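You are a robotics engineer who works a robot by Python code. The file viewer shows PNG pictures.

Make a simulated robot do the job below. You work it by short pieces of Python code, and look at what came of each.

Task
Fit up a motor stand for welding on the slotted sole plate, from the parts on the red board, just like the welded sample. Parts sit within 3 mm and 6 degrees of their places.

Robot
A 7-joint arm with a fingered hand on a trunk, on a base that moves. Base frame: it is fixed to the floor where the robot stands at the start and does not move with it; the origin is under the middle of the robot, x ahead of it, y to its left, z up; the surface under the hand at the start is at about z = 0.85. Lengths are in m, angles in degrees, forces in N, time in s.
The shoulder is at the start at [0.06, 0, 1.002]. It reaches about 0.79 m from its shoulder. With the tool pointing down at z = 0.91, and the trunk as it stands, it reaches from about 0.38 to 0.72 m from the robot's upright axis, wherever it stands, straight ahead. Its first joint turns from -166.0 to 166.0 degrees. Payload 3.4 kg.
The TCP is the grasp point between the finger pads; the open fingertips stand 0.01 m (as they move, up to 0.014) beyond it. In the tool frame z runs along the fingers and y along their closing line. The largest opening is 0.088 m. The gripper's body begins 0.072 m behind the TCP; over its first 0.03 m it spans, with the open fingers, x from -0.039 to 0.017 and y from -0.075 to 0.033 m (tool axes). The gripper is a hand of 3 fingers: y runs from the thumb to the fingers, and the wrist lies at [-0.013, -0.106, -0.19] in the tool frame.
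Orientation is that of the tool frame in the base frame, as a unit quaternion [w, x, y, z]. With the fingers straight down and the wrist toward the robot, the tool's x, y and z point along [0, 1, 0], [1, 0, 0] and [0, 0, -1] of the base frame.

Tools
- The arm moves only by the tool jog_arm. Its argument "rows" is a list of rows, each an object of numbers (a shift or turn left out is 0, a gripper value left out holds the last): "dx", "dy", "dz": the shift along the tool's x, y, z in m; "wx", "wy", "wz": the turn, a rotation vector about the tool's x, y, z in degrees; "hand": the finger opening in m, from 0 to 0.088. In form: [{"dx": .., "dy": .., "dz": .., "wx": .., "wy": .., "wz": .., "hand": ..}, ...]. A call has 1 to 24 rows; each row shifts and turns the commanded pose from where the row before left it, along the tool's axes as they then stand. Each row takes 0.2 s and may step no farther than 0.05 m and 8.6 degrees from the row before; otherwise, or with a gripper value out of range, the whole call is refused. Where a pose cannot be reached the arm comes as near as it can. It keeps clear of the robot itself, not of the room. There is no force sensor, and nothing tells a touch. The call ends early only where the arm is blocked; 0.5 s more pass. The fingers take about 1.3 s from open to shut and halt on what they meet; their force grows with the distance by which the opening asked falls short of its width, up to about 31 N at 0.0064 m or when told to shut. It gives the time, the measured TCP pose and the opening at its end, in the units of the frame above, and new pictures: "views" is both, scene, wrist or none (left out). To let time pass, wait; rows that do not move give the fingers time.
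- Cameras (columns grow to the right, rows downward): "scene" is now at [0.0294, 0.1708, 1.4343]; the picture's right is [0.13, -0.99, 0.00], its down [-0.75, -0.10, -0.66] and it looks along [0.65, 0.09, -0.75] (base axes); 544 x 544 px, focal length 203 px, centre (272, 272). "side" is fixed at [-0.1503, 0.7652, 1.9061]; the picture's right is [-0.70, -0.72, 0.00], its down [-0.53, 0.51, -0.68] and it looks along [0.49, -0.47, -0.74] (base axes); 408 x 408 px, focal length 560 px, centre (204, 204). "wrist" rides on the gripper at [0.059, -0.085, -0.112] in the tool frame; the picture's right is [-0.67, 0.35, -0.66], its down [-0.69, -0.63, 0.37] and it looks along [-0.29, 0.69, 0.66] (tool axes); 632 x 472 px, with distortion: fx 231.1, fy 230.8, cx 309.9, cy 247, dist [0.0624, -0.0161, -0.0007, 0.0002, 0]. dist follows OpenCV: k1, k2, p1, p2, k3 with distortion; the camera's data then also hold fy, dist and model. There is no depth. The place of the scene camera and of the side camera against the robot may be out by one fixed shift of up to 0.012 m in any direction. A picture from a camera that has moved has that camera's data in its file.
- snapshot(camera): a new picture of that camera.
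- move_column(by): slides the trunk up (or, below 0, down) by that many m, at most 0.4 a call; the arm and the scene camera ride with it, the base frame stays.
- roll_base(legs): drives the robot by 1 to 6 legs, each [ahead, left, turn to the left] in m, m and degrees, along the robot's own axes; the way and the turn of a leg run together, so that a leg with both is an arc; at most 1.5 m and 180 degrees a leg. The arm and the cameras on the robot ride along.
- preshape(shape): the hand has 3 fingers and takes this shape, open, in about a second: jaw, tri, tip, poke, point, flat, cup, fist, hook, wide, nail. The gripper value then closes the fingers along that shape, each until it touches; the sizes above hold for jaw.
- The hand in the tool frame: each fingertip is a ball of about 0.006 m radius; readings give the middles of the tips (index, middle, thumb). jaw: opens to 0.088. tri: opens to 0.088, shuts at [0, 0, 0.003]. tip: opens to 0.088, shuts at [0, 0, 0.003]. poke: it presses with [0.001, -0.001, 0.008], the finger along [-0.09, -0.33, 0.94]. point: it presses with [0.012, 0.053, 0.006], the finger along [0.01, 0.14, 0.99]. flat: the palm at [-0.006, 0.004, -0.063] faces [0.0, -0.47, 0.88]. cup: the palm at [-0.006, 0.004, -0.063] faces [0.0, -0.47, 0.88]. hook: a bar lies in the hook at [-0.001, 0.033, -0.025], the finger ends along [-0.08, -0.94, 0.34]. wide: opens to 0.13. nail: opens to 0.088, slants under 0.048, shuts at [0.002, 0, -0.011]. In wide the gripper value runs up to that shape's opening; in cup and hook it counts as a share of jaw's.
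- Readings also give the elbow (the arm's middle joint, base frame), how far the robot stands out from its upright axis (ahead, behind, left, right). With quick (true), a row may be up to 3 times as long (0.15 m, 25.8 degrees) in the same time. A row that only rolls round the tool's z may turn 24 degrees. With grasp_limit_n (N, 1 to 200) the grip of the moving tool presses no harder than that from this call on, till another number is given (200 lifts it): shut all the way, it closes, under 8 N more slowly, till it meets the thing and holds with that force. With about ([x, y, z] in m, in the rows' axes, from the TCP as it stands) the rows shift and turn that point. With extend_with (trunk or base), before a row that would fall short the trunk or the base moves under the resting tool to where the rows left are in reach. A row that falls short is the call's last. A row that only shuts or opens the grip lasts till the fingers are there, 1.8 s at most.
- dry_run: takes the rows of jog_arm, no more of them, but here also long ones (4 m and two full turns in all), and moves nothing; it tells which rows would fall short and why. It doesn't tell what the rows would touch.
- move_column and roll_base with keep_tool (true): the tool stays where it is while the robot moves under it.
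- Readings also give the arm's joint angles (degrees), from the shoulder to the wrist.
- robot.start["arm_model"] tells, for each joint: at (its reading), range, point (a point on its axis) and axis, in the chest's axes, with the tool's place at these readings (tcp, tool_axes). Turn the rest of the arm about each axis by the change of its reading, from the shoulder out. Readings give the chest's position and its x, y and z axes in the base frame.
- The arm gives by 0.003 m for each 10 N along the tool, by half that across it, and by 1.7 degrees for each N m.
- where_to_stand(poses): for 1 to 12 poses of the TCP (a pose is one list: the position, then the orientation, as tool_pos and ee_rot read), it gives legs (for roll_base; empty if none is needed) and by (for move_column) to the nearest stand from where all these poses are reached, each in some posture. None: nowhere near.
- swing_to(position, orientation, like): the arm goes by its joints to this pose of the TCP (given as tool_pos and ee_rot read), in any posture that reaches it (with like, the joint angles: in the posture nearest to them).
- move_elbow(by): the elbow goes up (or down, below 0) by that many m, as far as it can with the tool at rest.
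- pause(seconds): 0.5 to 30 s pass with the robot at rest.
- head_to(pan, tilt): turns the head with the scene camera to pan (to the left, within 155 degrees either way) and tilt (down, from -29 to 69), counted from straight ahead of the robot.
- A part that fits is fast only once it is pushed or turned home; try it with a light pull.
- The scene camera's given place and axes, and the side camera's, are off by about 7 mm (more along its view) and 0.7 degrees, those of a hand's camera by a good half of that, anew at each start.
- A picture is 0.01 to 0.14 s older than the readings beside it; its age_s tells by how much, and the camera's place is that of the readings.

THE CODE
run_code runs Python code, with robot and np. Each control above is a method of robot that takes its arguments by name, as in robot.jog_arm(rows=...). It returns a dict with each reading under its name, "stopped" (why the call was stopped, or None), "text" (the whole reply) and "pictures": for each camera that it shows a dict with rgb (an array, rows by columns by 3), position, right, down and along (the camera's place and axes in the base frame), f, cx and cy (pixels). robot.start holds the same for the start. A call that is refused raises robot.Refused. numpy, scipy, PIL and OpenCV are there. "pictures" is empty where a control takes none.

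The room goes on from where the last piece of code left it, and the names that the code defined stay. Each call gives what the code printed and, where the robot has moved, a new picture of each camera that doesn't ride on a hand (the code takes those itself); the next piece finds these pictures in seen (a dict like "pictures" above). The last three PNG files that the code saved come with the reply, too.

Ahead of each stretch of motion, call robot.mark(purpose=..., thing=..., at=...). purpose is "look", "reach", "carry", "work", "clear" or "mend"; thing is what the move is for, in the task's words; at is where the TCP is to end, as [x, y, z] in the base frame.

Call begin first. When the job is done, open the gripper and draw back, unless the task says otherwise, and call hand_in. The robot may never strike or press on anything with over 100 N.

Request:
begin()

```text
The code runs in /workdir/runs/start0.
clock: 0.0
tool_pos: [0.3536, -0.1002, 1.1357]
ee_rot: [0.0, 0.707, 0.707, 0.0]
finger_gap: 0.0873
shape: jaw
fingertips: [[0.0045, 0.0492, 0.0021], [-0.0092, 0.0502, 0.0027], [-0.0001, -0.0498, 0.0011]]
joint angles: [10.8, -27.2, -12.8, 108.6, 9.4, 64.1, -25.6]
elbow: [-0.0303, 0.0103, 1.2497]
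trunk travel left (down, up): [-0.475, 0.115]
robot x, y, heading: [-0.0002, -0.0007, 0.2]
stands out: [0.417, 0.245, 0.244, 0.236]
chest position: [-0.0005, 0.0001, 1.0021]
chest axes: [[1.0, 0.0, 0.0008], [0.0, 1.0, -0.0004], [-0.0008, 0.0004, 1.0]]
head pan, tilt: [7.6, 48.8]
at 0 s; pictures: scene, side
```

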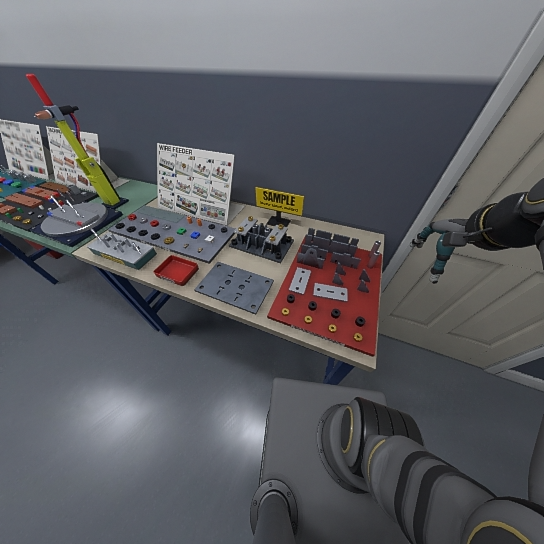

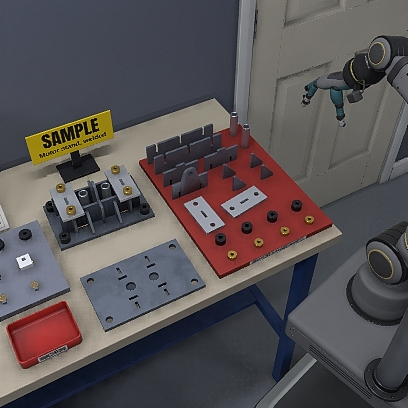

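```python
import numpy as np, cv2, json
from PIL import Image
print(robot.start.keys())
print(robot.start.get('arm_model'))
for k,v in robot.start['pictures'].items():
    print(k,{a:(b if a!='rgb' else b.shape) for a,b in v.items()})
def save(img,name,scale=1,crop=None):
    if crop: img=img[crop[1]:crop[3],crop[0]:crop[2]]
    if scale!=1: img=cv2.resize(img,None,fx=scale,fy=scale,interpolation=cv2.INTER_CUBIC)
    Image.fromarray(img).save(name)
P0=robot.start['pictures']
save(P0['side']['rgb'],'side0.png',4,(30,90,350,350))
save(P0['scene']['rgb'],'scene0.png',6,(185,180,395,370))
w=robot.snapshot(camera='wrist')
print(w['text'])
save(w['pictures']['wrist']['rgb'],'wrist0.png',2)
print({a:(b if a!='rgb' else b.shape) for a,b in w['pictures']['wrist'].items()})
```

```text
dict_keys(['stopped', 'text', 'clock', 'tool_pos', 'ee_rot', 'finger_gap', 'shape', 'fingertips', 'joint angles', 'elbow', 'trunk travel left (down, up)', 'robot x, y, heading', 'stands out', 'chest position', 'chest axes', 'head pan, tilt', 'pictures', 'arm_model'])
{'at': [10.84, -27.22, -12.81, 108.57, 9.37, 64.13, -25.63], 'range': [[-164.0, 164.0], [-84.0, 118.0], [-147.0, 147.0], [2.0, 147.0], [-164.0, 164.0], [-115.0, 115.0], [-172.0, 172.0]], 'point': [[0.0607, -0.0004, -0.1532], [0.0608, -0.0004, 0.0003], [0.0258, 0.0063, 0.0698], [-0.0282, 0.0088, 0.2472], [0.0566, -0.0312, 0.2947], [0.249, -0.1132, 0.324], [0.2911, -0.1131, 0.2681]], 'axis': [[-0.0008, 0.0004, -1.0], [0.188, 0.9822, 0.0003], [-0.4485, 0.0856, 0.8897], [0.3771, 0.9206, 0.1015], [0.911, -0.3884, 0.1386], [0.3449, 0.9018, 0.2605], [0.6011, 0.0011, -0.7992]], 'slides': [False, False, False, False, False, False, False], 'tcp': [0.3548, -0.1003, 0.1341], 'tool_axes': [[-0.0009, 1.0, 0.0007], [1.0, 0.0009, -0.0009], [-0.0009, 0.0007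, -1.0]]}
scene {'position': array([0.0294, 0.1708, 1.4343]), 'right': array([ 1.329e-01, -9.911e-01,  5.000e-04]), 'down': array([-0.7455, -0.1003, -0.6589]), 'along': array([ 0.6531,  0.0872, -0.7522]), 'f': 202.8, 'cx': 272.0, 'cy': 272.0, 'age_s': 0.121, 'rgb': (544, 544, 3)}
wrist {'position': array([ 0.2678, -0.0393,  1.2475]), 'right': array([ 0.3495, -0.6697,  0.6552]), 'down': array([-0.6284, -0.6863, -0.3662]), 'along': array([ 0.6949, -0.2838, -0.6607]), 'f': 231.1, 'cx': 309.9, 'cy': 247.0, 'fy': 230.8, 'dist': array([ 0.0624, -0.0161, -0.0007,  0.0002,  0.    ]), 'model': 'radial', 'age_s': 0.122, 'rgb': (472, 632, 3)}
side {'position': array([-0.1503,  0.7652,  1.9061]), 'right': array([-0.696 , -0.7181,  0.    ]), 'down': array([-0.5293,  0.513 , -0.6757]), 'along': array([ 0.4852, -0.4703, -0.7372]), 'f': 560.5, 'cx': 204.0, 'cy': 204.0, 'age_s': 0.129, 'rgb': (408, 408, 3)}
taken
{'position': array([ 0.2678, -0.0393,  1.2475]), 'right': array([ 0.3495, -0.6697,  0.6552]), 'down': array([-0.6284, -0.6863, -0.3662]), 'along': array([ 0.6949, -0.2838, -0.6607]), 'f': 231.1, 'cx': 309.9, 'cy': 247.0, 'fy': 230.8, 'dist': array([ 0.0624, -0.0161, -0.0007,  0.0002,  0.    ]), 'model': 'radial', 'age_s': 0.122, 'rgb': (472, 632, 3)}
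at 0 s; pictures: side0.png, scene0.png, wrist0.png
```

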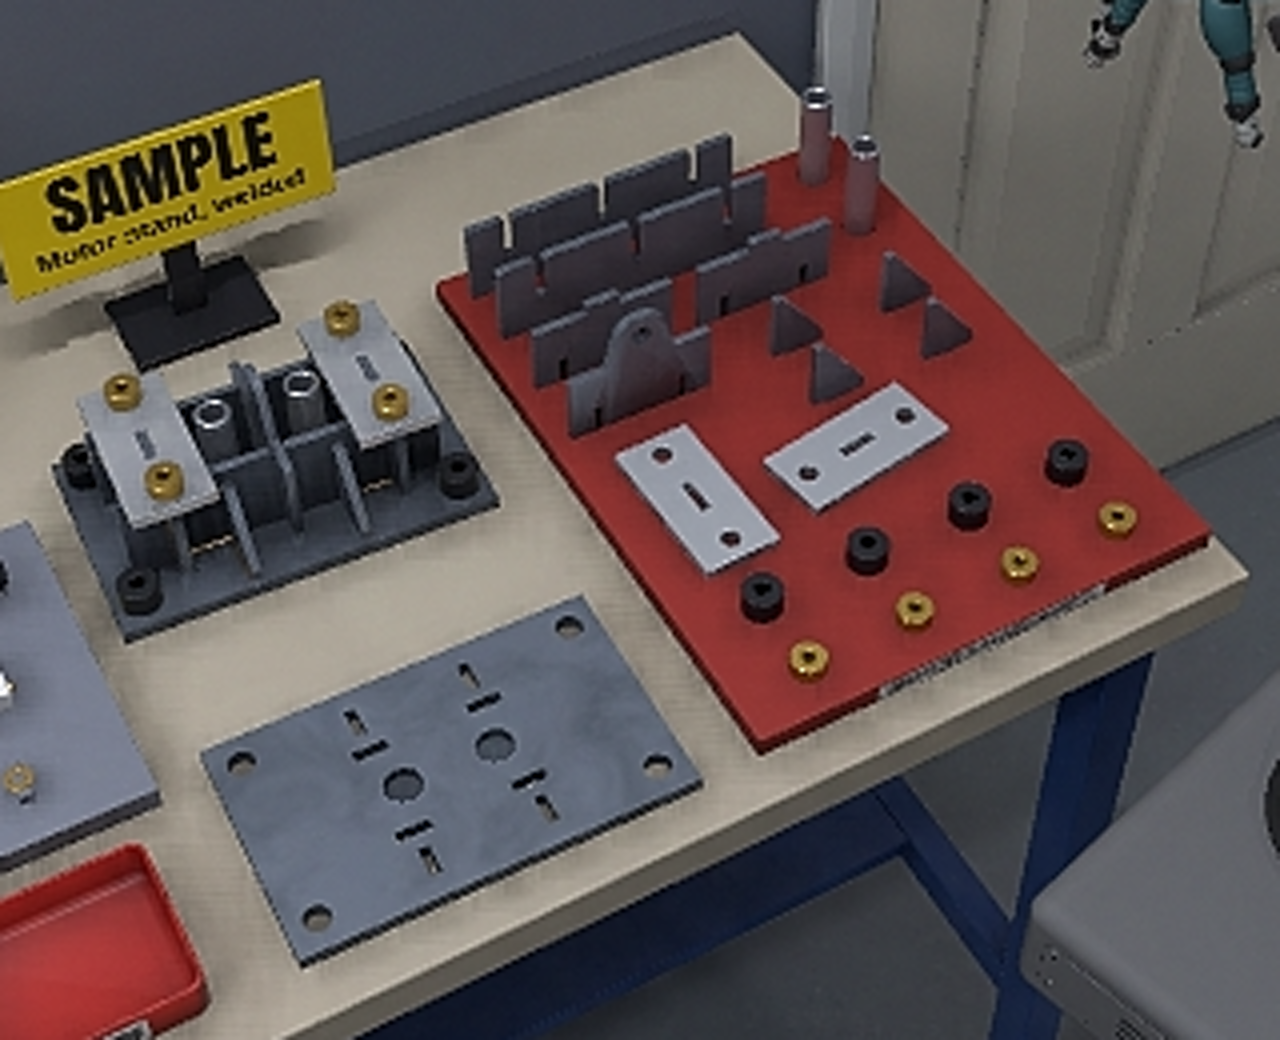

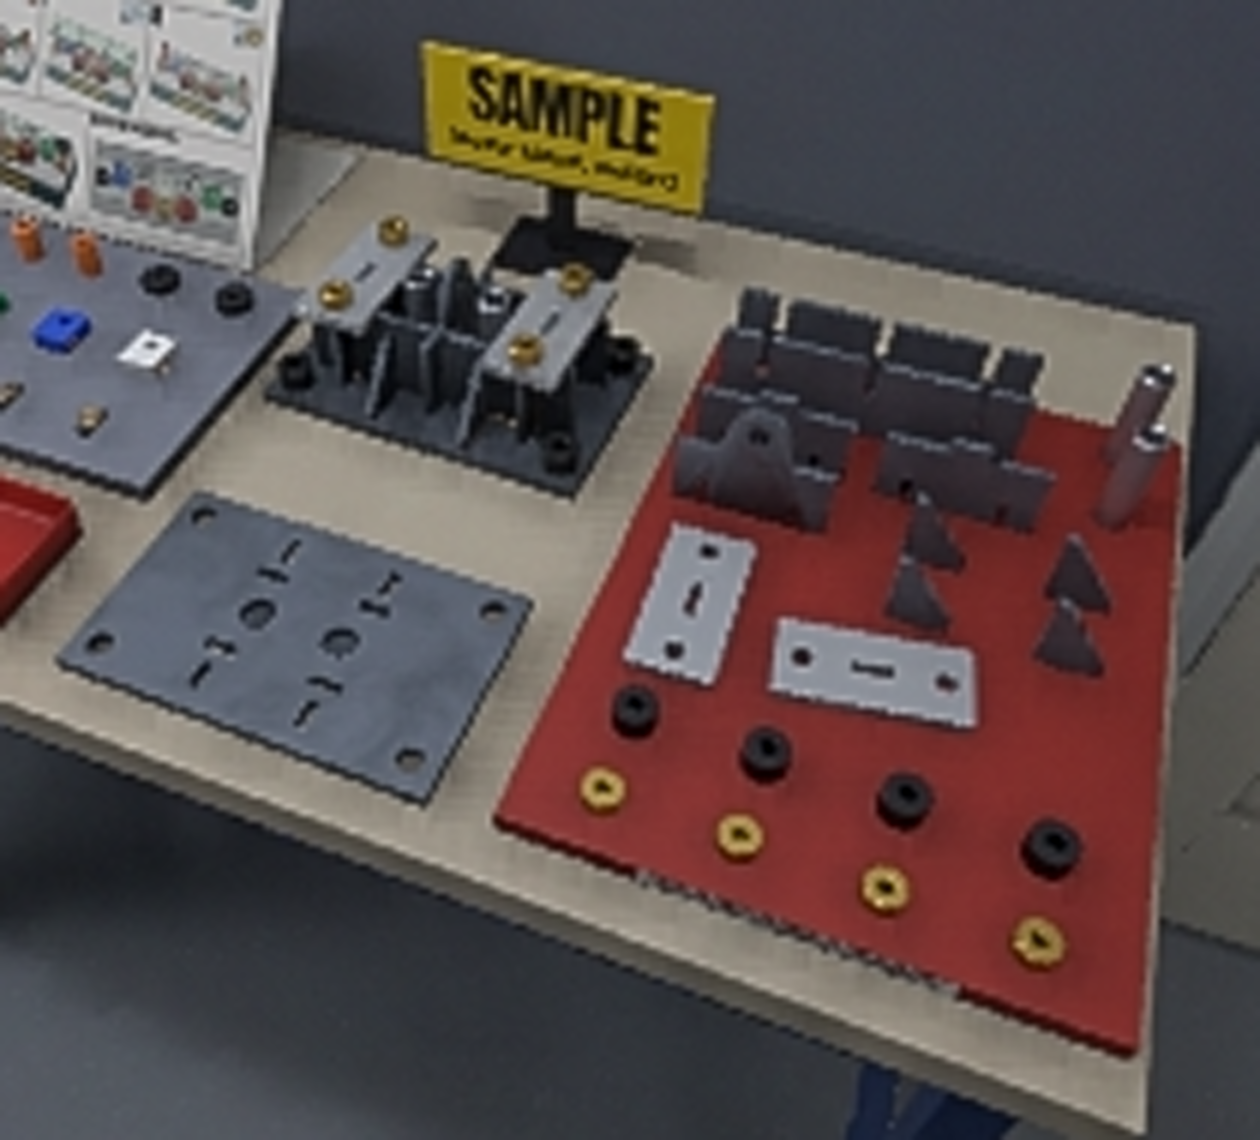

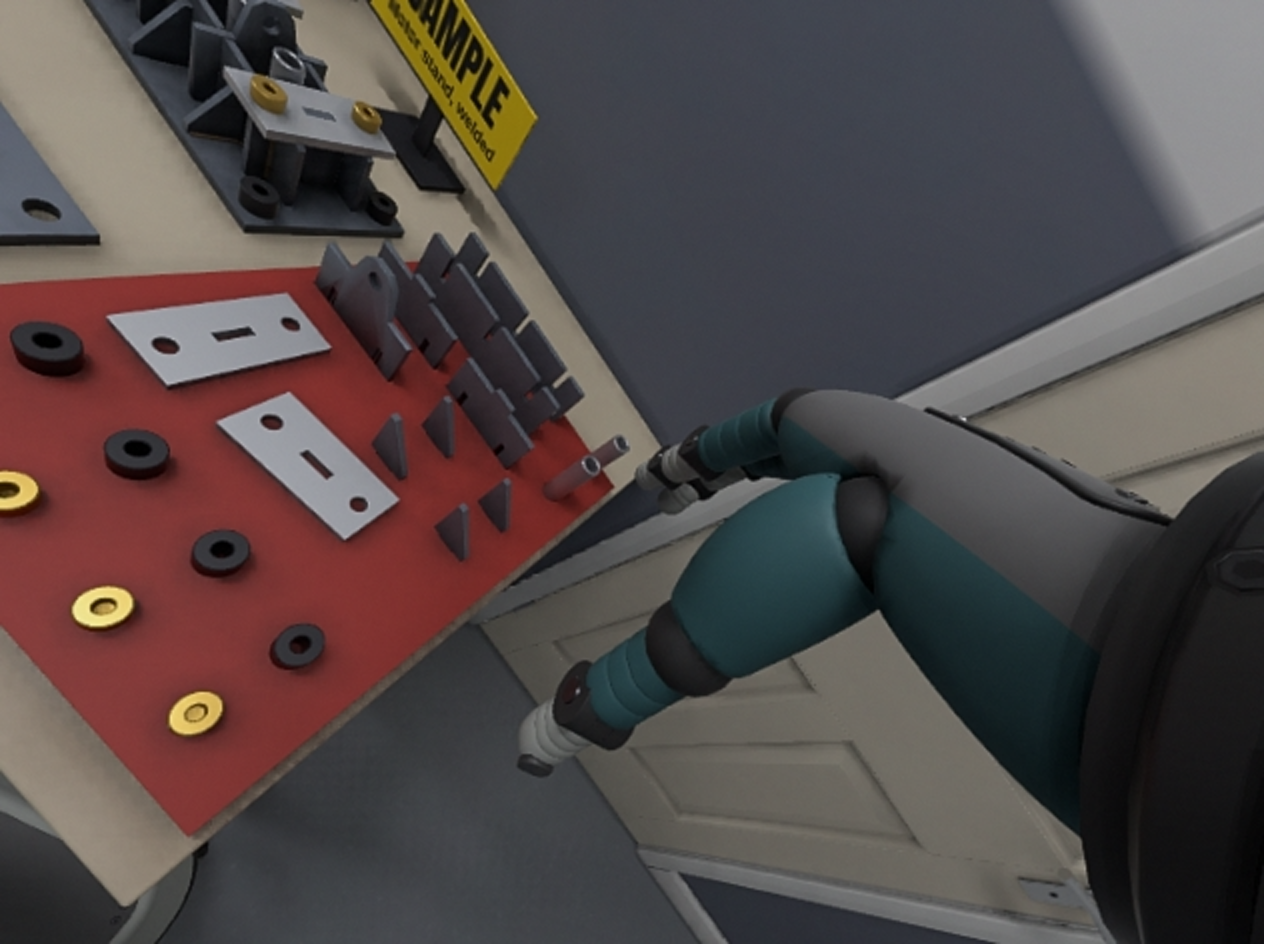

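```python
from scipy.spatial.transform import Rotation as Rot
from scipy.optimize import least_squares
np.set_printoptions(precision=4,suppress=True,linewidth=160)
def camR(c):
    R=np.array([c['right'],c['down'],c['along']],float)
    u,s,vt=np.linalg.svd(R); return u@vt
def proj(c,X):
    X=np.atleast_2d(np.array(X,float)); p=(X-c['position'])@camR(c).T
    x=p[:,0]/p[:,2]; y=p[:,1]/p[:,2]
    if 'dist' in c:
        k1,k2,p1,p2,k3=c['dist']; r2=x*x+y*y; f=1+k1*r2+k2*r2*r2+k3*r2**3
        x,y=x*f+2*p1*x*y+p2*(r2+2*x*x), y*f+p1*(r2+2*y*y)+2*p2*x*y
    return np.stack([c['f']*x+c['cx'],c.get('fy',c['f'])*y+c['cy']],1)
def ray(c,uv):
    uv=np.atleast_2d(np.array(uv,float))
    K=np.array([[c['f'],0,c['cx']],[0,c.get('fy',c['f']),c['cy']],[0,0,1]])
    n=cv2.undistortPointsIter(uv.reshape(-1,1,2),K,np.array(c.get('dist',np.zeros(5)),float),None,None,(3,50,1e-10)).reshape(-1,2)
    d=np.c_[n,np.ones(len(n))]@camR(c); return d/np.linalg.norm(d,axis=1)[:,None]
def onz(c,uv,z):
    d=ray(c,uv); t=(z-c['position'][2])/d[:,2]; return c['position']+d*t[:,None]
def tri(obs):
    A=np.zeros((3,3));b=np.zeros(3)
    for c,uv in obs:
        d=ray(c,uv)[0];M=np.eye(3)-np.outer(d,d);A+=M;b+=M@c['position']
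    X=np.linalg.solve(A,b)
    return X,[np.round(proj(c,X)[0]-uv,1) for c,uv in obs]
sd=lambda x,y:np.array([30+(x+.5)/4-.5,90+(y+.5)/4-.5])
sc=lambda x,y:np.array([185+(x+.5)/6-.5,180+(y+.5)/6-.5])
wr=lambda x,y:np.array([(x+.5)/2-.5,(y+.5)/2-.5])
S,C,W=P0['side'],P0['scene'],P0['wrist']
pts={'sole_hole_FL':[(S,sd(241,763)),(C,sc(203,516))],
'sole_hole_FR':[(S,sd(569,626)),(C,sc(493,609)),(W,wr(41,210))],
'sole_hole_NR':[(S,sd(657,765)),(C,sc(411,757))],
'sole_hole_NL':[(S,sd(317,917)),(C,sc(100,642))],
'tubeholeL':[(S,sd(403,784)),(C,sc(258,612))],
'tubeholeR':[(S,sd(494,745)),(C,sc(341,641))],
'brass1':[(S,sd(808,657)),(C,sc(603,787))],
'brass2':[(S,sd(914,607)),(C,sc(739,833)),(W,wr(8,491))],
'brass3':[(S,sd(1019,562)),(C,sc(885,886)),(W,wr(103,607))],
'brass4':[(S,sd(1118,516)),(C,sc(1038,940)),(W,wr(196,713))],
'black1':[(S,sd(762,589)),(C,sc(635,704)),(W,wr(45,341))],
'black2':[(S,sd(867,543)),(C,sc(766,747)),(W,wr(136,448))],
'black3':[(S,sd(969,498)),(C,sc(906,793)),(W,wr(221,549))],
'black4':[(S,sd(1067,455)),(C,sc(1054,842)),(W,wr(300,644))],
'pad1a':[(S,sd(662,455)),(C,sc(709,551)),(W,wr(290,324))],
'pad1b':[(S,sd(730,539)),(C,sc(674,650)),(W,wr(166,345))],
'pad2a':[(S,sd(808,472)),(C,sc(802,656)),(W,wr(271,422))],
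'pad2b':[(S,sd(905,415)),(C,sc(946,682)),(W,wr(358,504))],
'tube1':[(S,sd(817,96)),(C,sc(1159,375)),(W,wr(621,443))],
'tube2':[(S,sd(864,146)),(C,sc(1154,436)),(W,wr(591,465))],
'smp_brassNR':[(S,sd(391,399)),(C,sc(525,347)),(W,wr(267,90))],
'smp_brassFR':[(S,sd(342,315)),(C,sc(575,275)),(W,wr(367,113))],
'smp_brassNL':[(S,sd(164,478)),(C,sc(335,293))],
'smp_brassFL':[(S,sd(122,388)),(C,sc(394,228))],
'board_NR':[(S,sd(1211,533)),(C,sc(1137,1047)),(W,wr(191,836))],
'board_NL':[(S,sd(762,741)),(C,sc(497,818))],
'table_NR':[(S,sd(1248,571)),(C,sc(1145,1130)),(W,wr(124,905))],
}
for k,o in pts.items():
    X,r=tri(o);print(k,X,r)
```

```text
sole_hole_FL [0.5411 0.4474 0.8609] [array([1.2, 2.8]), array([ 0.6, -1.6])]
sole_hole_FR [0.4812 0.2499 0.8624] [array([2.5, 3.2]), array([ 0.1, -0.2]), array([ 6. , -4.2])]
sole_hole_NR [0.3797 0.2793 0.8601] [array([1.2, 2. ]), array([ 0.4, -1.6])]
sole_hole_NL [0.433  0.4767 0.8614] [array([1.4, 2.6]), array([ 0.5, -1.7])]
tubeholeL [0.468  0.3904 0.8605] [array([1.2, 2.4]), array([ 0.5, -1.6])]
tubeholeR [0.4541 0.3361 0.8588] [array([1.1, 2.3]), array([ 0.5, -1.5])]
brass1 [0.3658 0.1728 0.8756] [array([1.2, 2. ]), array([ 0.4, -1.6])]
brass2 [0.3408 0.1027 0.8811] [array([3.4, 2.5]), array([ 0.2, -0.4]), array([ 6.7, -7.3])]
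brass3 [0.3204 0.0322 0.8826] [array([3.5, 1.9]), array([ 0. , -0.4]), array([ 5.6, -7.9])]
brass4 [ 0.3016 -0.0373  0.885 ] [array([3.6, 1.6]), array([ 0.2, -0.6]), array([ 3.7, -8.4])]
black1 [0.4086 0.1611 0.886 ] [array([3.1, 2.9]), array([-0.1, -0.4]), array([ 6.8, -5.1])]
black2 [0.3904 0.0907 0.8861] [array([3.1, 2.6]), array([-0.1, -0.4]), array([ 5.8, -5.4])]
black3 [0.3718 0.0198 0.8868] [array([3.2, 2.3]), array([-0.1, -0.4]), array([ 4.8, -6. ])]
black4 [ 0.3532 -0.0511  0.8873] [array([3.4, 1.9]), array([-0. , -0.4]), array([ 3.6, -6.8])]
pad1a [0.5355 0.1241 0.8733] [array([2.1, 3. ]), array([-0.1, -0.2]), array([ 4.4, -3.1])]
pad1b [0.4562 0.1416 0.8749] [array([2.6, 2.9]), array([-0.1, -0.4]), array([ 5.2, -3.9])]
pad2a [0.4603 0.0693 0.8758] [array([2.7, 2.8]), array([-0.1, -0.2]), array([ 4.8, -4.3])]
pad2b [ 0.4526 -0.0107  0.8753] [array([2.5, 2.5]), array([-0. , -0.1]), array([ 3.9, -4.4])]
tube1 [ 0.6752 -0.1512  0.9258] [array([0.2, 2.1]), array([-0. ,  0.1]), array([ 2.5, -1.1])]
tube2 [ 0.6151 -0.1359  0.926 ] [array([0.6, 2.1]), array([-0.1,  0.3]), array([ 2.8, -1.7])]
smp_brassNR [0.6375 0.2515 0.9379] [array([1.5, 3.6]), array([ 0.1, -0.5]), array([ 4.4, -2.2])]
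smp_brassFR [0.7167 0.2278 0.9378] [array([1. , 3.2]), array([ 0.1, -0.2]), array([ 3.6, -1.8])]
smp_brassNL [0.6841 0.3848 0.9372] [array([0.6, 2.6]), array([ 0.6, -1.4])]
smp_brassFL [0.7628 0.3606 0.9373] [array([0.4, 2.3]), array([ 0.5, -1.2])]
board_NR [ 0.2607 -0.0786  0.8734] [array([3.7, 0.7]), array([ 0.1, -0.3]), array([ 2.7, -9.8])]
board_NL [0.3483 0.2267 0.8626] [array([1.5, 2.2]), array([ 0.4, -1.9])]
table_NR [ 0.2296 -0.078   0.8645] [array([4.1, 0.8]), array([-0.5, -1.2]), array([ 2.8, -9.4])]
at 0 s; pictures: none, as the robot has not moved
```

```python
def adj(c,d):
    c2=dict(c);R=camR(c)@Rot.from_rotvec(d[3:]).as_matrix().T
    c2['position']=c['position']+d[:3];c2['right'],c2['down'],c2['along']=R;return c2
names=list(pts)
X0=np.array([tri(pts[k])[0] for k in names])
cams=[S,C,W]
def res(p):
    cs=[adj(cams[i],p[6*i:6*i+6]) for i in range(3)];X=p[18:].reshape(-1,3);r=[]
    for k,x in zip(names,X):
        for c,uv in pts[k]:
            i=[j for j in range(3) if cams[j] is c][0]
            r+=list((proj(cs[i],x)[0]-uv)/0.4)
    for i,(a,b) in enumerate([(0.008,0.008),(0.008,0.008),(0.003,0.005)]):
        r+=list(p[6*i:6*i+3]/a)+list(p[6*i+3:6*i+6]/b)
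    for grp in (names[:6],names[6:10],names[10:14],names[14:18],names[20:24]):
        z=np.array([X[names.index(k),2] for k in grp]);r+=list((z-z.mean())/0.0003)
    return np.array(r)
s=least_squares(res,np.r_[np.zeros(18),X0.ravel()],loss='soft_l1')
print(s.x[:18].reshape(3,6), np.sqrt(np.mean(s.fun**2)))
XB=dict(zip(names,s.x[18:].reshape(-1,3)))
for k in names: print(k,XB[k])
S1,C1,W1=[adj(cams[i],s.x[6*i:6*i+6]) for i in range(3)]
save(P0['side']['rgb'],'a.png',3,(150,180,408,408))
save(P0['scene']['rgb'],'b.png',3,(60,250,460,544))
```

```text
[[-0.0052 -0.0011 -0.0014 -0.0034  0.0092 -0.0001]
 [-0.0032 -0.0042 -0.0004  0.0049  0.0014 -0.0014]
 [ 0.0011  0.0007  0.0003  0.0018 -0.0018 -0.0017]] 0.3210207875595018
sole_hole_FL [0.5273 0.4433 0.8639]
sole_hole_FR [0.4734 0.2469 0.8639]
sole_hole_NR [0.3667 0.2767 0.8639]
sole_hole_NL [0.4206 0.4726 0.8639]
tubeholeL [0.4545 0.3869 0.8639]
tubeholeR [0.4396 0.3333 0.8639]
brass1 [0.352  0.1716 0.8813]
brass2 [0.3345 0.1007 0.8813]
brass3 [0.3144 0.0305 0.8813]
brass4 [ 0.2964 -0.0397  0.8813]
black1 [0.4015 0.1591 0.8873]
black2 [0.3836 0.0891 0.8873]
black3 [0.3652 0.0185 0.8873]
black4 [ 0.3469 -0.0525  0.8873]
pad1a [0.5251 0.122  0.8779]
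pad1b [0.4481 0.1393 0.878 ]
pad2a [0.4519 0.068  0.878 ]
pad2b [ 0.444  -0.0112  0.878 ]
tube1 [ 0.6503 -0.1426  0.9402]
tube2 [ 0.5934 -0.1285  0.9395]
smp_brassNR [0.6267 0.2476 0.9409]
smp_brassFR [0.7041 0.2242 0.9409]
smp_brassNL [0.6674 0.3811 0.9409]
smp_brassFL [0.7445 0.3573 0.9409]
board_NR [ 0.2553 -0.0824  0.8668]
board_NL [0.3356 0.2246 0.8669]
table_NR [ 0.2245 -0.0813  0.8579]
at 0 s; pictures: a.png, b.png
```

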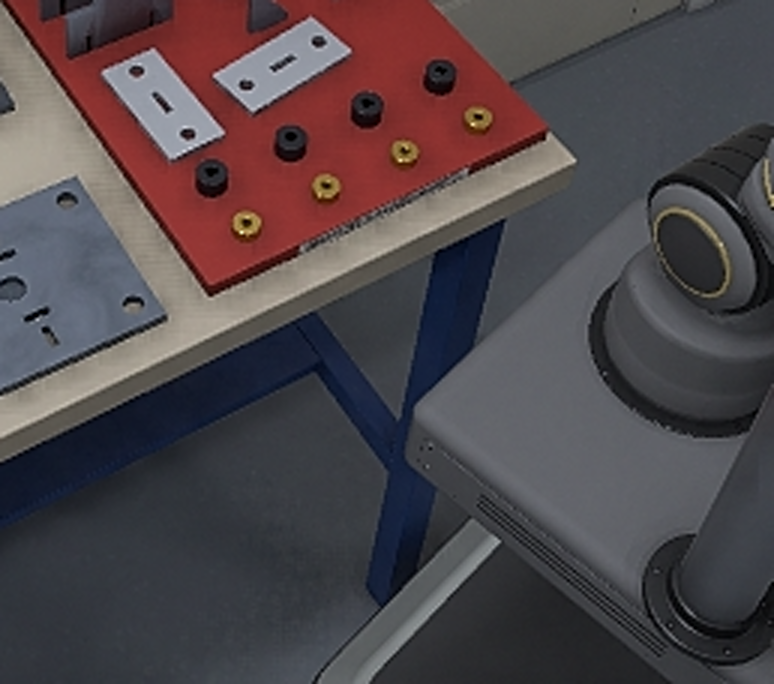

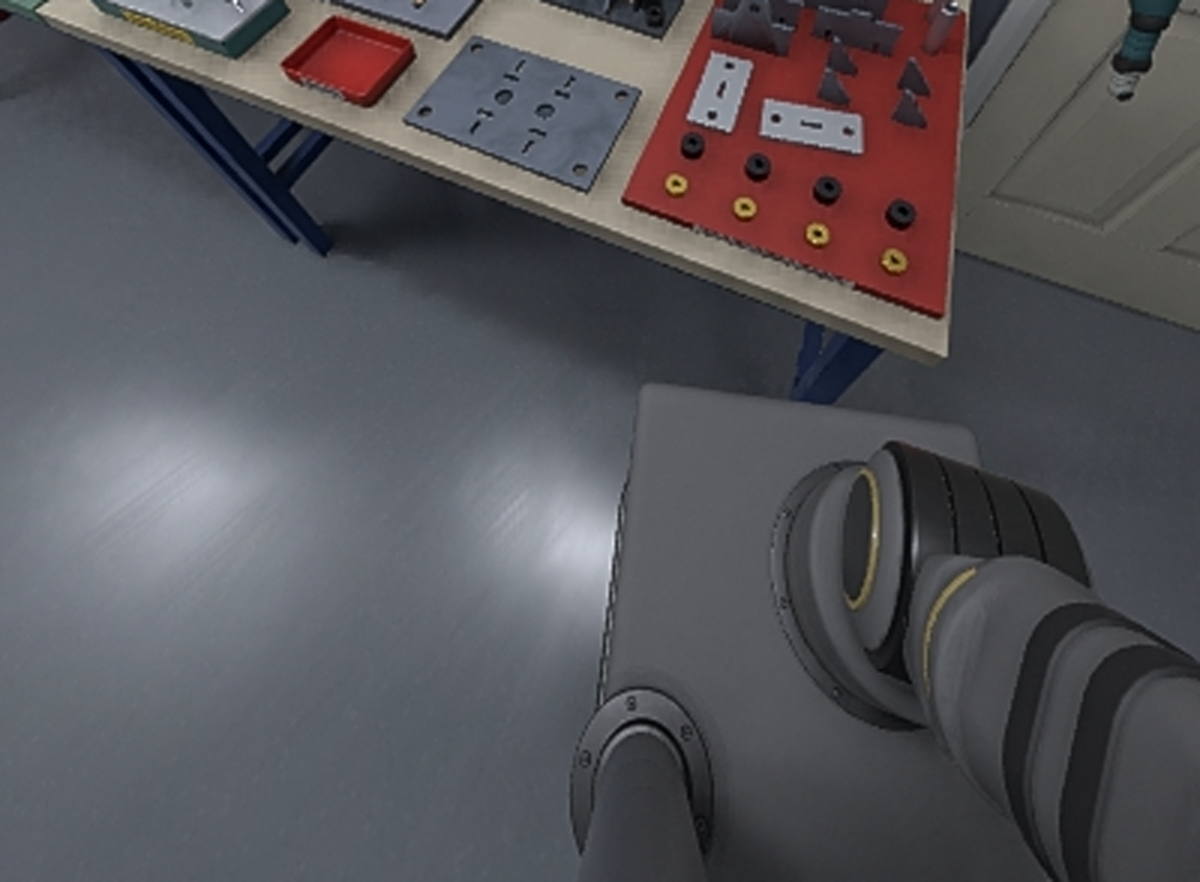

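```python
AM=robot.start['arm_model']
q_at=np.array(AM['at']);qr=np.array(AM['range']);PT=np.array(AM['point']);AX=np.array(AM['axis']);AX/=np.linalg.norm(AX,axis=1)[:,None]
def fk(q,full=False):
    R=np.eye(3);t=np.zeros(3);ps=[]
    for i in range(7):
        ps.append(R@PT[i]+t)
        Ri=Rot.from_rotvec(AX[i]*np.radians(q[i]-q_at[i])).as_matrix()
        t=R@(PT[i]-Ri@PT[i])+t;R=R@Ri
    p=R@np.array(AM['tcp'])+t;Rt=R@np.array(AM['tool_axes']).T
    return (p,Rt,ps) if full else (p,Rt)
def Rtool(az):
    a=np.radians(az);y=np.array([np.cos(a),np.sin(a),0]);z=np.array([0,0,-1.]);return np.c_[np.cross(y,z),y,z]
def quat(R):
    x,y,z,w=Rot.from_matrix(R).as_quat();return [w,x,y,z]
def Rq(q): return Rot.from_quat([q[1],q[2],q[3],q[0]]).as_matrix()
mid=qr.mean(1);half=(qr[:,1]-qr[:,0])/2
def ik(p,R,q0=None):
    q0=q_at if q0 is None else q0
    def f(q):
        pp,RR=fk(q);return np.r_[(pp-p)*1000,Rot.from_matrix(RR@R.T).as_rotvec()*300,((q-mid)/half)**3*0.5]
    s=least_squares(f,np.clip(q0,qr[:,0]+1,qr[:,1]-1),bounds=(qr[:,0],qr[:,1]),max_nfev=80)
    return s.x,np.linalg.norm(s.fun[:6]),np.min(np.minimum(s.x-qr[:,0],qr[:,1]-s.x))
TA=-15.0
U=np.array([np.cos(np.radians(TA)),np.sin(np.radians(TA)),0]);V=np.array([-U[1],U[0],0]);Z=np.array([0,0,1.])
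for nm,uv in [('webfar L',(467,226)),('webfar R',(730,135)),('webnear L',(497,268)),('webnear R',(765,175)),('rib1 L',(532,327)),('rib1R',(670,281)),('rib2L',(697,266)),('rib2R',(829,221))]:
    x=onz(S1,sd(*uv),0.92)[0];print(nm,x,x@U,x@V)
for nm,uv in [('g1',(775,355)),('g2',(813,404)),('g3',(883,311)),('g4',(924,360))]:
    x=onz(S1,sd(*uv),0.87)[0];print(nm,x,x@U,x@V)
jobs={'tube1':(0.665,0.031,0.93,0),'web':(0.63,0.19,0.91,0),'gus':(0.49,0.04,0.89,0),'brass4':(0.296,0.038,0.88,0),'brass2':(0.296,0.184,0.88,0),'brass2b':(0.296,0.184,0.88,90),'brass1':(0.296,0.257,0.88,90),
'pad1':(0.437,0.252,0.88,90),'pad2':(0.425,0.143,0.88,-10),'sole0':(0.315,0.4635,0.9,0),'sole90':(0.339,0.39,0.9,90),'sole90b':(0.339,0.53,0.93,90),'gusN1':(0.29,0.425,0.88,-90),'gusN2':(0.29,0.50,0.88,-90),'blkNR':(0.283,0.362,0.88,0),'blkNR90':(0.283,0.362,0.88,90)}
for su,sv,ch in [(0,0,1.0),(0,0.2,1.0),(0,0.25,1.06),(-0.02,0.2,1.1),(0,0.3,1.1)]:
    print('stand',su,sv,ch)
    for k,(u,v,z,az) in jobs.items():
        q,e,m=ik(np.array([u-su,v-sv,z-ch]),Rtool(az))
        print('   ',k,np.round(q),round(e,1),round(m))
```

```text
webfar L [0.732  0.1016 0.92  ] 0.6807538585070886 0.28761271003145694
webfar R [ 0.6794 -0.0883  0.92  ] 0.6790701102230777 0.09056878368638371
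webnear L [0.688  0.1137 0.92  ] 0.6350934714433256 0.2878366579034398
webnear R [ 0.6336 -0.076   0.92  ] 0.6316349284573147 0.09057739362401357
rib1 L [0.6318 0.1331 0.92  ] 0.5758340875144122 0.29206141420544446
rib1R [0.6026 0.0416 0.92  ] 0.5713055380241977 0.19609746051138782
rib2L [0.6008 0.0193 0.92  ] 0.5753265109206618 0.17410770548105017
rib2R [ 0.5721 -0.0737  0.92  ] 0.5717047230706869 0.0768697137698101
g1 [0.5432 0.0037 0.87  ] 0.523765095811937 0.1441943053367385
g2 [0.4956 0.0176 0.87  ] 0.47414326962150505 0.1452398713537213
g3 [ 0.5227 -0.0776  0.87  ] 0.5249441120074293 0.06035503250202462
g4 [ 0.4732 -0.0632  0.87  ] 0.4734105726489893 0.061424228571953524
stand 0 0 1.0
    tube1 [-3. 39. -2. 68. -0. 36.  3.] 0.0 66
    web [-19.  40.   3.  71. -25.  37.  36.] 0.0 69
    gus [ -8.   7.  -3. 123. -12.  13.  15.] 0.0 24
    brass4 [-96. -70. -62. 147. -85.  78.  71.] 67.8 0
    brass2 [-108.  -22.  -52.  147.  -71.   50.  107.] 5.5 0
    brass2b [ -58.   -6.  -39.  139.   48.   44. -107.] 0.0 8
    brass1 [ 12.   2.  44. 132.  53.  38. -99.] 0.0 15
    pad1 [  6.  29.  33. 100.  28.  44. -87.] 0.0 47
    pad2 [-47.   3. -17. 130. -54.  27.  85.] 0.0 17
    sole0 [-55.  38.  24.  80. -57.  66.  99.] 0.0 49
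    sole90 [-20.  24.  29. 101.  27.  33. -65.] 0.0 46
    sole90b [-41.  47.  28.  61.   1.  45. -36.] 0.0 59
    gusN1 [103. -68. 147.  32.  11. 115. 147.] 9.1 0
    gusN2 [103. -73. 147.  21.  15. 115. 151.] 62.5 0
    blkNR [-53.  18.  21. 113. -55.  53. 108.] 0.0 34
    blkNR90 [-10.  16.  41. 118.  34.  25. -71.] 0.0 29
stand 0 0.2 1.0
    tube1 [ 15.  49. -10.  52.  27.  46. -32.] 0.0 50
    web [ 2. 32. -1. 83.  5. 28. -6.] 0.0 64
    gus [ 13.  15. -17. 113.  51.  27. -69.] 0.0 34
    brass4 [-26. -48. -70. 147. -40.  29. -16.] 4.1 0
    brass2 [-76. -77. -63. 147. -82.  72.  49.] 67.5 0
    brass2b [ -66.  -34.  -84.  135.    3.   59. -105.] 0.0 12
    brass1 [ -66.  -22.  -72.  140.   20.   52. -108.] 0.0 7
    pad1 [  27.   22.   23.  106.   33.   61. -114.] 0.0 41
    pad2 [-14.  -4. -25. 138.  -7.   9.   5.] 0.0 9
    sole0 [-22.  -1.  38. 130. -50.  42.  96.] 0.0 17
    sole90 [  23.    2.   39.  128.   47.   50. -105.] 0.0 19
    sole90b [ -5.  13.  36. 110.  33.  40. -73.] 0.0 37
    gusN1 [ 66. -50. 104. 106.  18.  85. 119.] 0.0 30
    gusN2 [ 74. -57. 112.  86.  22.  95. 124.] 0.0 20
    blkNR [-130.  -49.  -67.  147.  -85.   78.  109.] 24.9 0
    blkNR90 [ -54.  -11.  -39.  143.   44.   44. -107.] 0.0 4
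stand 0 0.25 1.06
    tube1 [ 28.  59.   7.  46.  14.  42. -34.] 0.0 44
    web [  3.  39.  -8.  84.  26.  22. -29.] 0.0 63
    gus [ 28.  27.  -8. 108.  63.  26. -88.] 0.0 39
    brass4 [  45.    7.  -15.  141.   74.   35. -124.] 0.0 6
    brass2 [-61. -68. -85. 147. -87.  45.  32.] 66.6 0
    brass2b [ -80.  -35. -110.  131.   -1.   55. -117.] 0.0 16
    brass1 [ -14.   10.  -36.  139.   47.   60. -147.] 0.0 8
    pad1 [  30.   31.   18.  105.   31.   58. -124.] 0.0 42
    pad2 [ -30.   16.  -53.  137.  105.   18. -108.] 0.0 10
    sole0 [-45.   1.   9. 143. -69.  31. 113.] 0.0 4
    sole90 [  15.    9.   22.  133.   50.   45. -121.] 0.0 14
    sole90b [  5.  15.  38. 121.  41.  34. -91.] 0.0 26
    gusN1 [ 67. -52. 108. 118.  22.  71. 116.] 0.0 29
    gusN2 [ 72. -58. 113. 101.  25.  81. 122.] 0.0 26
    blkNR [-132.  -45.  -86.  147.  -94.   66.  109.] 64.9 0
    blkNR90 [  34.    3.   35.  147.   55.   45. -133.] 0.0 0
stand -0.02 0.2 1.1
    tube1 [ 20.  62.   3.  48.  16.  36. -30.] 0.0 46
    web [ -0.  47.  -4.  80.  14.  17. -13.] 0.0 67
    gus [  19.   32.   -9.  110.   81.   20. -100.] 0.0 37
    brass4 [ -19.   31.  -67.  147.  107.   52. -135.] 1.2 0
    brass2 [ -55.   27.  -66.  147.  113.   30. -110.] 66.6 0
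    brass2b [  69.   29.   46.  133.   19.   44. -130.] 0.0 14
    brass1 [  57.   26.   47.  138.   31.   36. -128.] 0.0 9
    pad1 [  37.   44.   36.  102.   17.   47. -111.] 0.0 45
    pad2 [ -8.  20. -19. 135. -23. -13.  26.] 0.0 12
    sole0 [-63.  18.  -7. 131. -74.  29. 123.] 0.0 16
    sole90 [  25.   27.   43.  126.   38.   29. -110.] 0.0 21
    sole90b [-12.  28.  28. 111.  39.  27. -89.] 0.0 36
    gusN1 [ 77. -61. 117. 104.  26.  74. 119.] 0.0 23
    gusN2 [ 82. -67. 121.  84.  28.  85. 126.] 0.0 17
    blkNR [-111.   25.  -62.  147.  -86.    8.  141.] 23.5 0
    blkNR90 [  43.   28.   56.  140.   40.   22. -118.] 0.0 7
stand 0 0.3 1.1
    tube1 [ 30.  75.   1.  25.  22.  50. -39.] 0.0 23
    web [ 12.  46.  -4.  81.  34.  20. -43.] 0.0 66
    gus [ 51.  39.  13.  99.  50.  21. -86.] 0.0 48
    brass4 [  48.   23.  -17.  131.   80.   40. -134.] 0.0 16
    brass2 [ -38.   78.  -81.  147.  122.   91. -113.] 40.2 0
    brass2b [  62.   28.   21.  123.   21.   58. -146.] 0.0 24
    brass1 [  58.   22.   28.  134.   28.   50. -143.] 0.0 13
    pad1 [  35.   40.   17.  101.   28.   58. -130.] 0.0 42
    pad2 [ -10.   28.  -42.  132.  114.   28. -121.] 0.0 15
    sole0 [-109.   15.  -63.  147.  -79.   14.  125.] 17.2 0
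    sole90 [  41.   20.   39.  134.   40.   40. -126.] 0.0 13
    sole90b [   3.   16.   28.  128.   52.   34. -111.] 0.0 19
    gusN1 [ 71. -54. 112. 127.  25.  60. 112.] 0.0 20
    gusN2 [ 72. -58. 115. 113.  27.  70. 118.] 0.0 26
    blkNR [ -81.   19.  -56.  147. -127.    2.  157.] 87.7 0
    blkNR90 [  37.   15.   26.  145.   49.   41. -144.] 0.0 2
at 0 s; pictures: none, as the robot has not moved
```

```python
def rowof(p0,R0,p1,R1,hand=None):
    d=R0.T@(p1-p0);w=np.degrees(Rot.from_matrix(R0.T@R1).as_rotvec())
    r=dict(dx=float(d[0]),dy=float(d[1]),dz=float(d[2]),wx=float(w[0]),wy=float(w[1]),wz=float(w[2]))
    if hand is not None:r['hand']=float(hand)
    return r
pc=np.array(robot.start['tool_pos']);Rc=Rq(robot.start['ee_rot'])
def dry(seq):
    rows=[];p,R=pc,Rc
    for (p1,R1) in seq:
        rows.append(rowof(p,R,np.array(p1),R1));p,R=np.array(p1),R1
    return robot.dry_run(rows=rows)
for su,sv in [(-0.02,0.2),(-0.02,0.25),(0,0.3)]:
    f=lambda u,v,z,az:([u-su,v-sv,z],Rtool(az))
    print('STAND',su,sv)
    r=dry([f(0.51,0.05,0.95,0),f(0.51,0.05,0.88,0),f(0.5,0.1,0.98,0),f(0.29,0.5,0.95,-90),f(0.29,0.5,0.875,-90),f(0.29,0.425,0.875,-90)]);print(r['text'])
    r=dry([f(0.665,0.031,1.0,-15),f(0.665,0.031,0.92,-15),f(0.665,0.031,1.02,-15)]);print(r['text'])
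    r=dry([f(0.4,0.1,0.95,90),f(0.296,0.038,0.875,90),f(0.296,0.11,0.875,90),f(0.296,0.184,0.875,90),f(0.296,0.257,0.875,90),f(0.283,0.362,0.875,90),f(0.283,0.565,0.875,90)]);print(r['text'])
print(r.keys())
```

```text
STAND -0.02 0.2
every row is in reach
fingertips at the last pose, as now bent (base frame): [[0.315, 0.176, 0.873], [0.301, 0.175, 0.872], [0.31, 0.275, 0.874]]
would fall short: row 3 (row 3: the arm is stretched; short by 0.014 m and 0.0 degrees; the last pose is in reach with the trunk moved by 0.05 m; with extend_with the robot looks for a place from which the rows are in reach)
fingertips at the last pose, as now bent (base frame): [[0.734, -0.176, 1.018], [0.731, -0.19, 1.017], [0.637, -0.155, 1.019]]
every row is in reach
fingertips at the last pose, as now bent (base frame): [[0.298, 0.414, 0.874], [0.312, 0.415, 0.873], [0.303, 0.315, 0.874]]
STAND -0.02 0.25
every row is in reach
fingertips at the last pose, as now bent (base frame): [[0.315, 0.126, 0.873], [0.301, 0.125, 0.872], [0.31, 0.225, 0.874]]
would fall short: row 1, 3 (row 1: the arm is stretched; short by 0.018 m and 1.0 degrees; the last pose is in reach with the trunk moved by 0.1 m; with extend_with the robot looks for a place from which the rows are in reach)
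fingertips at the last pose, as now bent (base frame): [[0.734, -0.226, 1.018], [0.731, -0.24, 1.017], [0.637, -0.205, 1.019]]
every row is in reach
fingertips at the last pose, as now bent (base frame): [[0.298, 0.364, 0.873], [0.312, 0.365, 0.872], [0.303, 0.265, 0.874]]
STAND 0 0.3
every row is in reach
fingertips at the last pose, as now bent (base frame): [[0.295, 0.076, 0.873], [0.281, 0.075, 0.872], [0.29, 0.175, 0.874]]
would fall short: row 1, 2, 3 (row 1: the arm is stretched; short by 0.021 m and 1.0 degrees; the last pose is in reach with the trunk moved by 0.1 m; with extend_with the robot looks for a place from which the rows are in reach)
fingertips at the last pose, as now bent (base frame): [[0.714, -0.276, 1.018], [0.711, -0.29, 1.017], [0.617, -0.255, 1.019]]
every row is in reach
fingertips at the last pose, as now bent (base frame): [[0.278, 0.314, 0.873], [0.292, 0.315, 0.872], [0.283, 0.215, 0.874]]
dict_keys(['stopped', 'text', 'every row is in reach', 'fingertips at the last pose, as now bent (base frame)', 'pictures'])
at 0 s; pictures: scene, side
```

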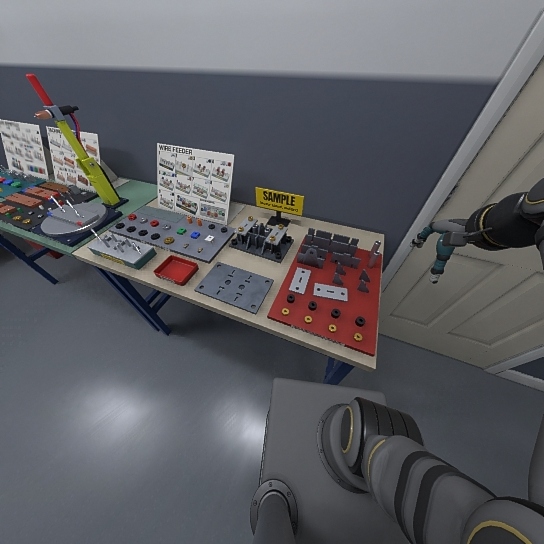

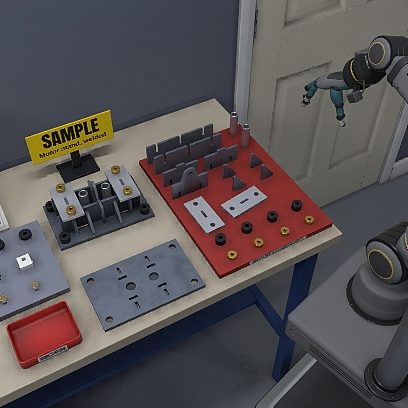

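```python
import pickle
LOG=[]   # every wrist picture with its readings
def keep(name,pic,rd):
    e=dict(name=name,pic=pic,p=np.array(rd['tool_pos']),R=Rq(rd['ee_rot']),gap=rd['finger_gap'],tips=np.array(rd['fingertips']),q=np.array(rd['joint angles']),shape=rd['shape'],base=rd['robot x, y, heading'])
    LOG.append(e);return e
keep('start',P0['wrist'],robot.start)
d=-0.02*U+0.2*V
b=Rot.from_euler('z',7.5,degrees=True).apply(d)/0.997
robot.mark(purpose='reach',thing='parts on the red board and the sole plate',at=list(d+0.3536*U-0.1*V+1.1357*Z))
r=robot.roll_base(legs=[[float(b[0]),float(b[1]),-15.0]])
print(r['text']);last=r
x=np.array(r['robot x, y, heading'][:2]+[0]);print(x@U,x@V)
P1=r['pictures']
w=robot.snapshot(camera='wrist');print(w.keys())
e=keep('stand',w['pictures']['wrist'],r)
save(e['pic']['rgb'],'w.png',2)
save(P1['scene']['rgb'],'s.png',5,(160,170,440,380))
```

```text
clock: 1.8
tool_pos: [0.347, 0.0032, 1.1356]
ee_rot: [0.001, 0.795, 0.607, 0.0]
finger_gap: 0.0874
shape: jaw
fingertips: [[0.0045, 0.0492, 0.0021], [-0.0092, 0.0502, 0.0027], [-0.0001, -0.0498, 0.0011]]
joint angles: [10.8, -27.3, -12.8, 108.7, 9.3, 64.0, -25.6]
elbow: [0.006, 0.2091, 1.2477]
trunk travel left (down, up): [-0.475, 0.115]
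robot x, y, heading: [0.0364, 0.1942, -15.5]
stands out: [0.417, 0.264, 0.281, 0.28]
chest position: [0.0321, 0.1933, 1.0012]
chest axes: [[0.9646, -0.2638, 0.0008], [0.2638, 0.9646, -0.0006], [-0.0006, 0.0008, 1.0]]
head pan, tilt: [7.6, 48.8]
-0.015102958481987441 0.19700380870706882
dict_keys(['stopped', 'text', 'taken', 'pictures'])
at 2 s; pictures: scene, side, w.png, s.png
```

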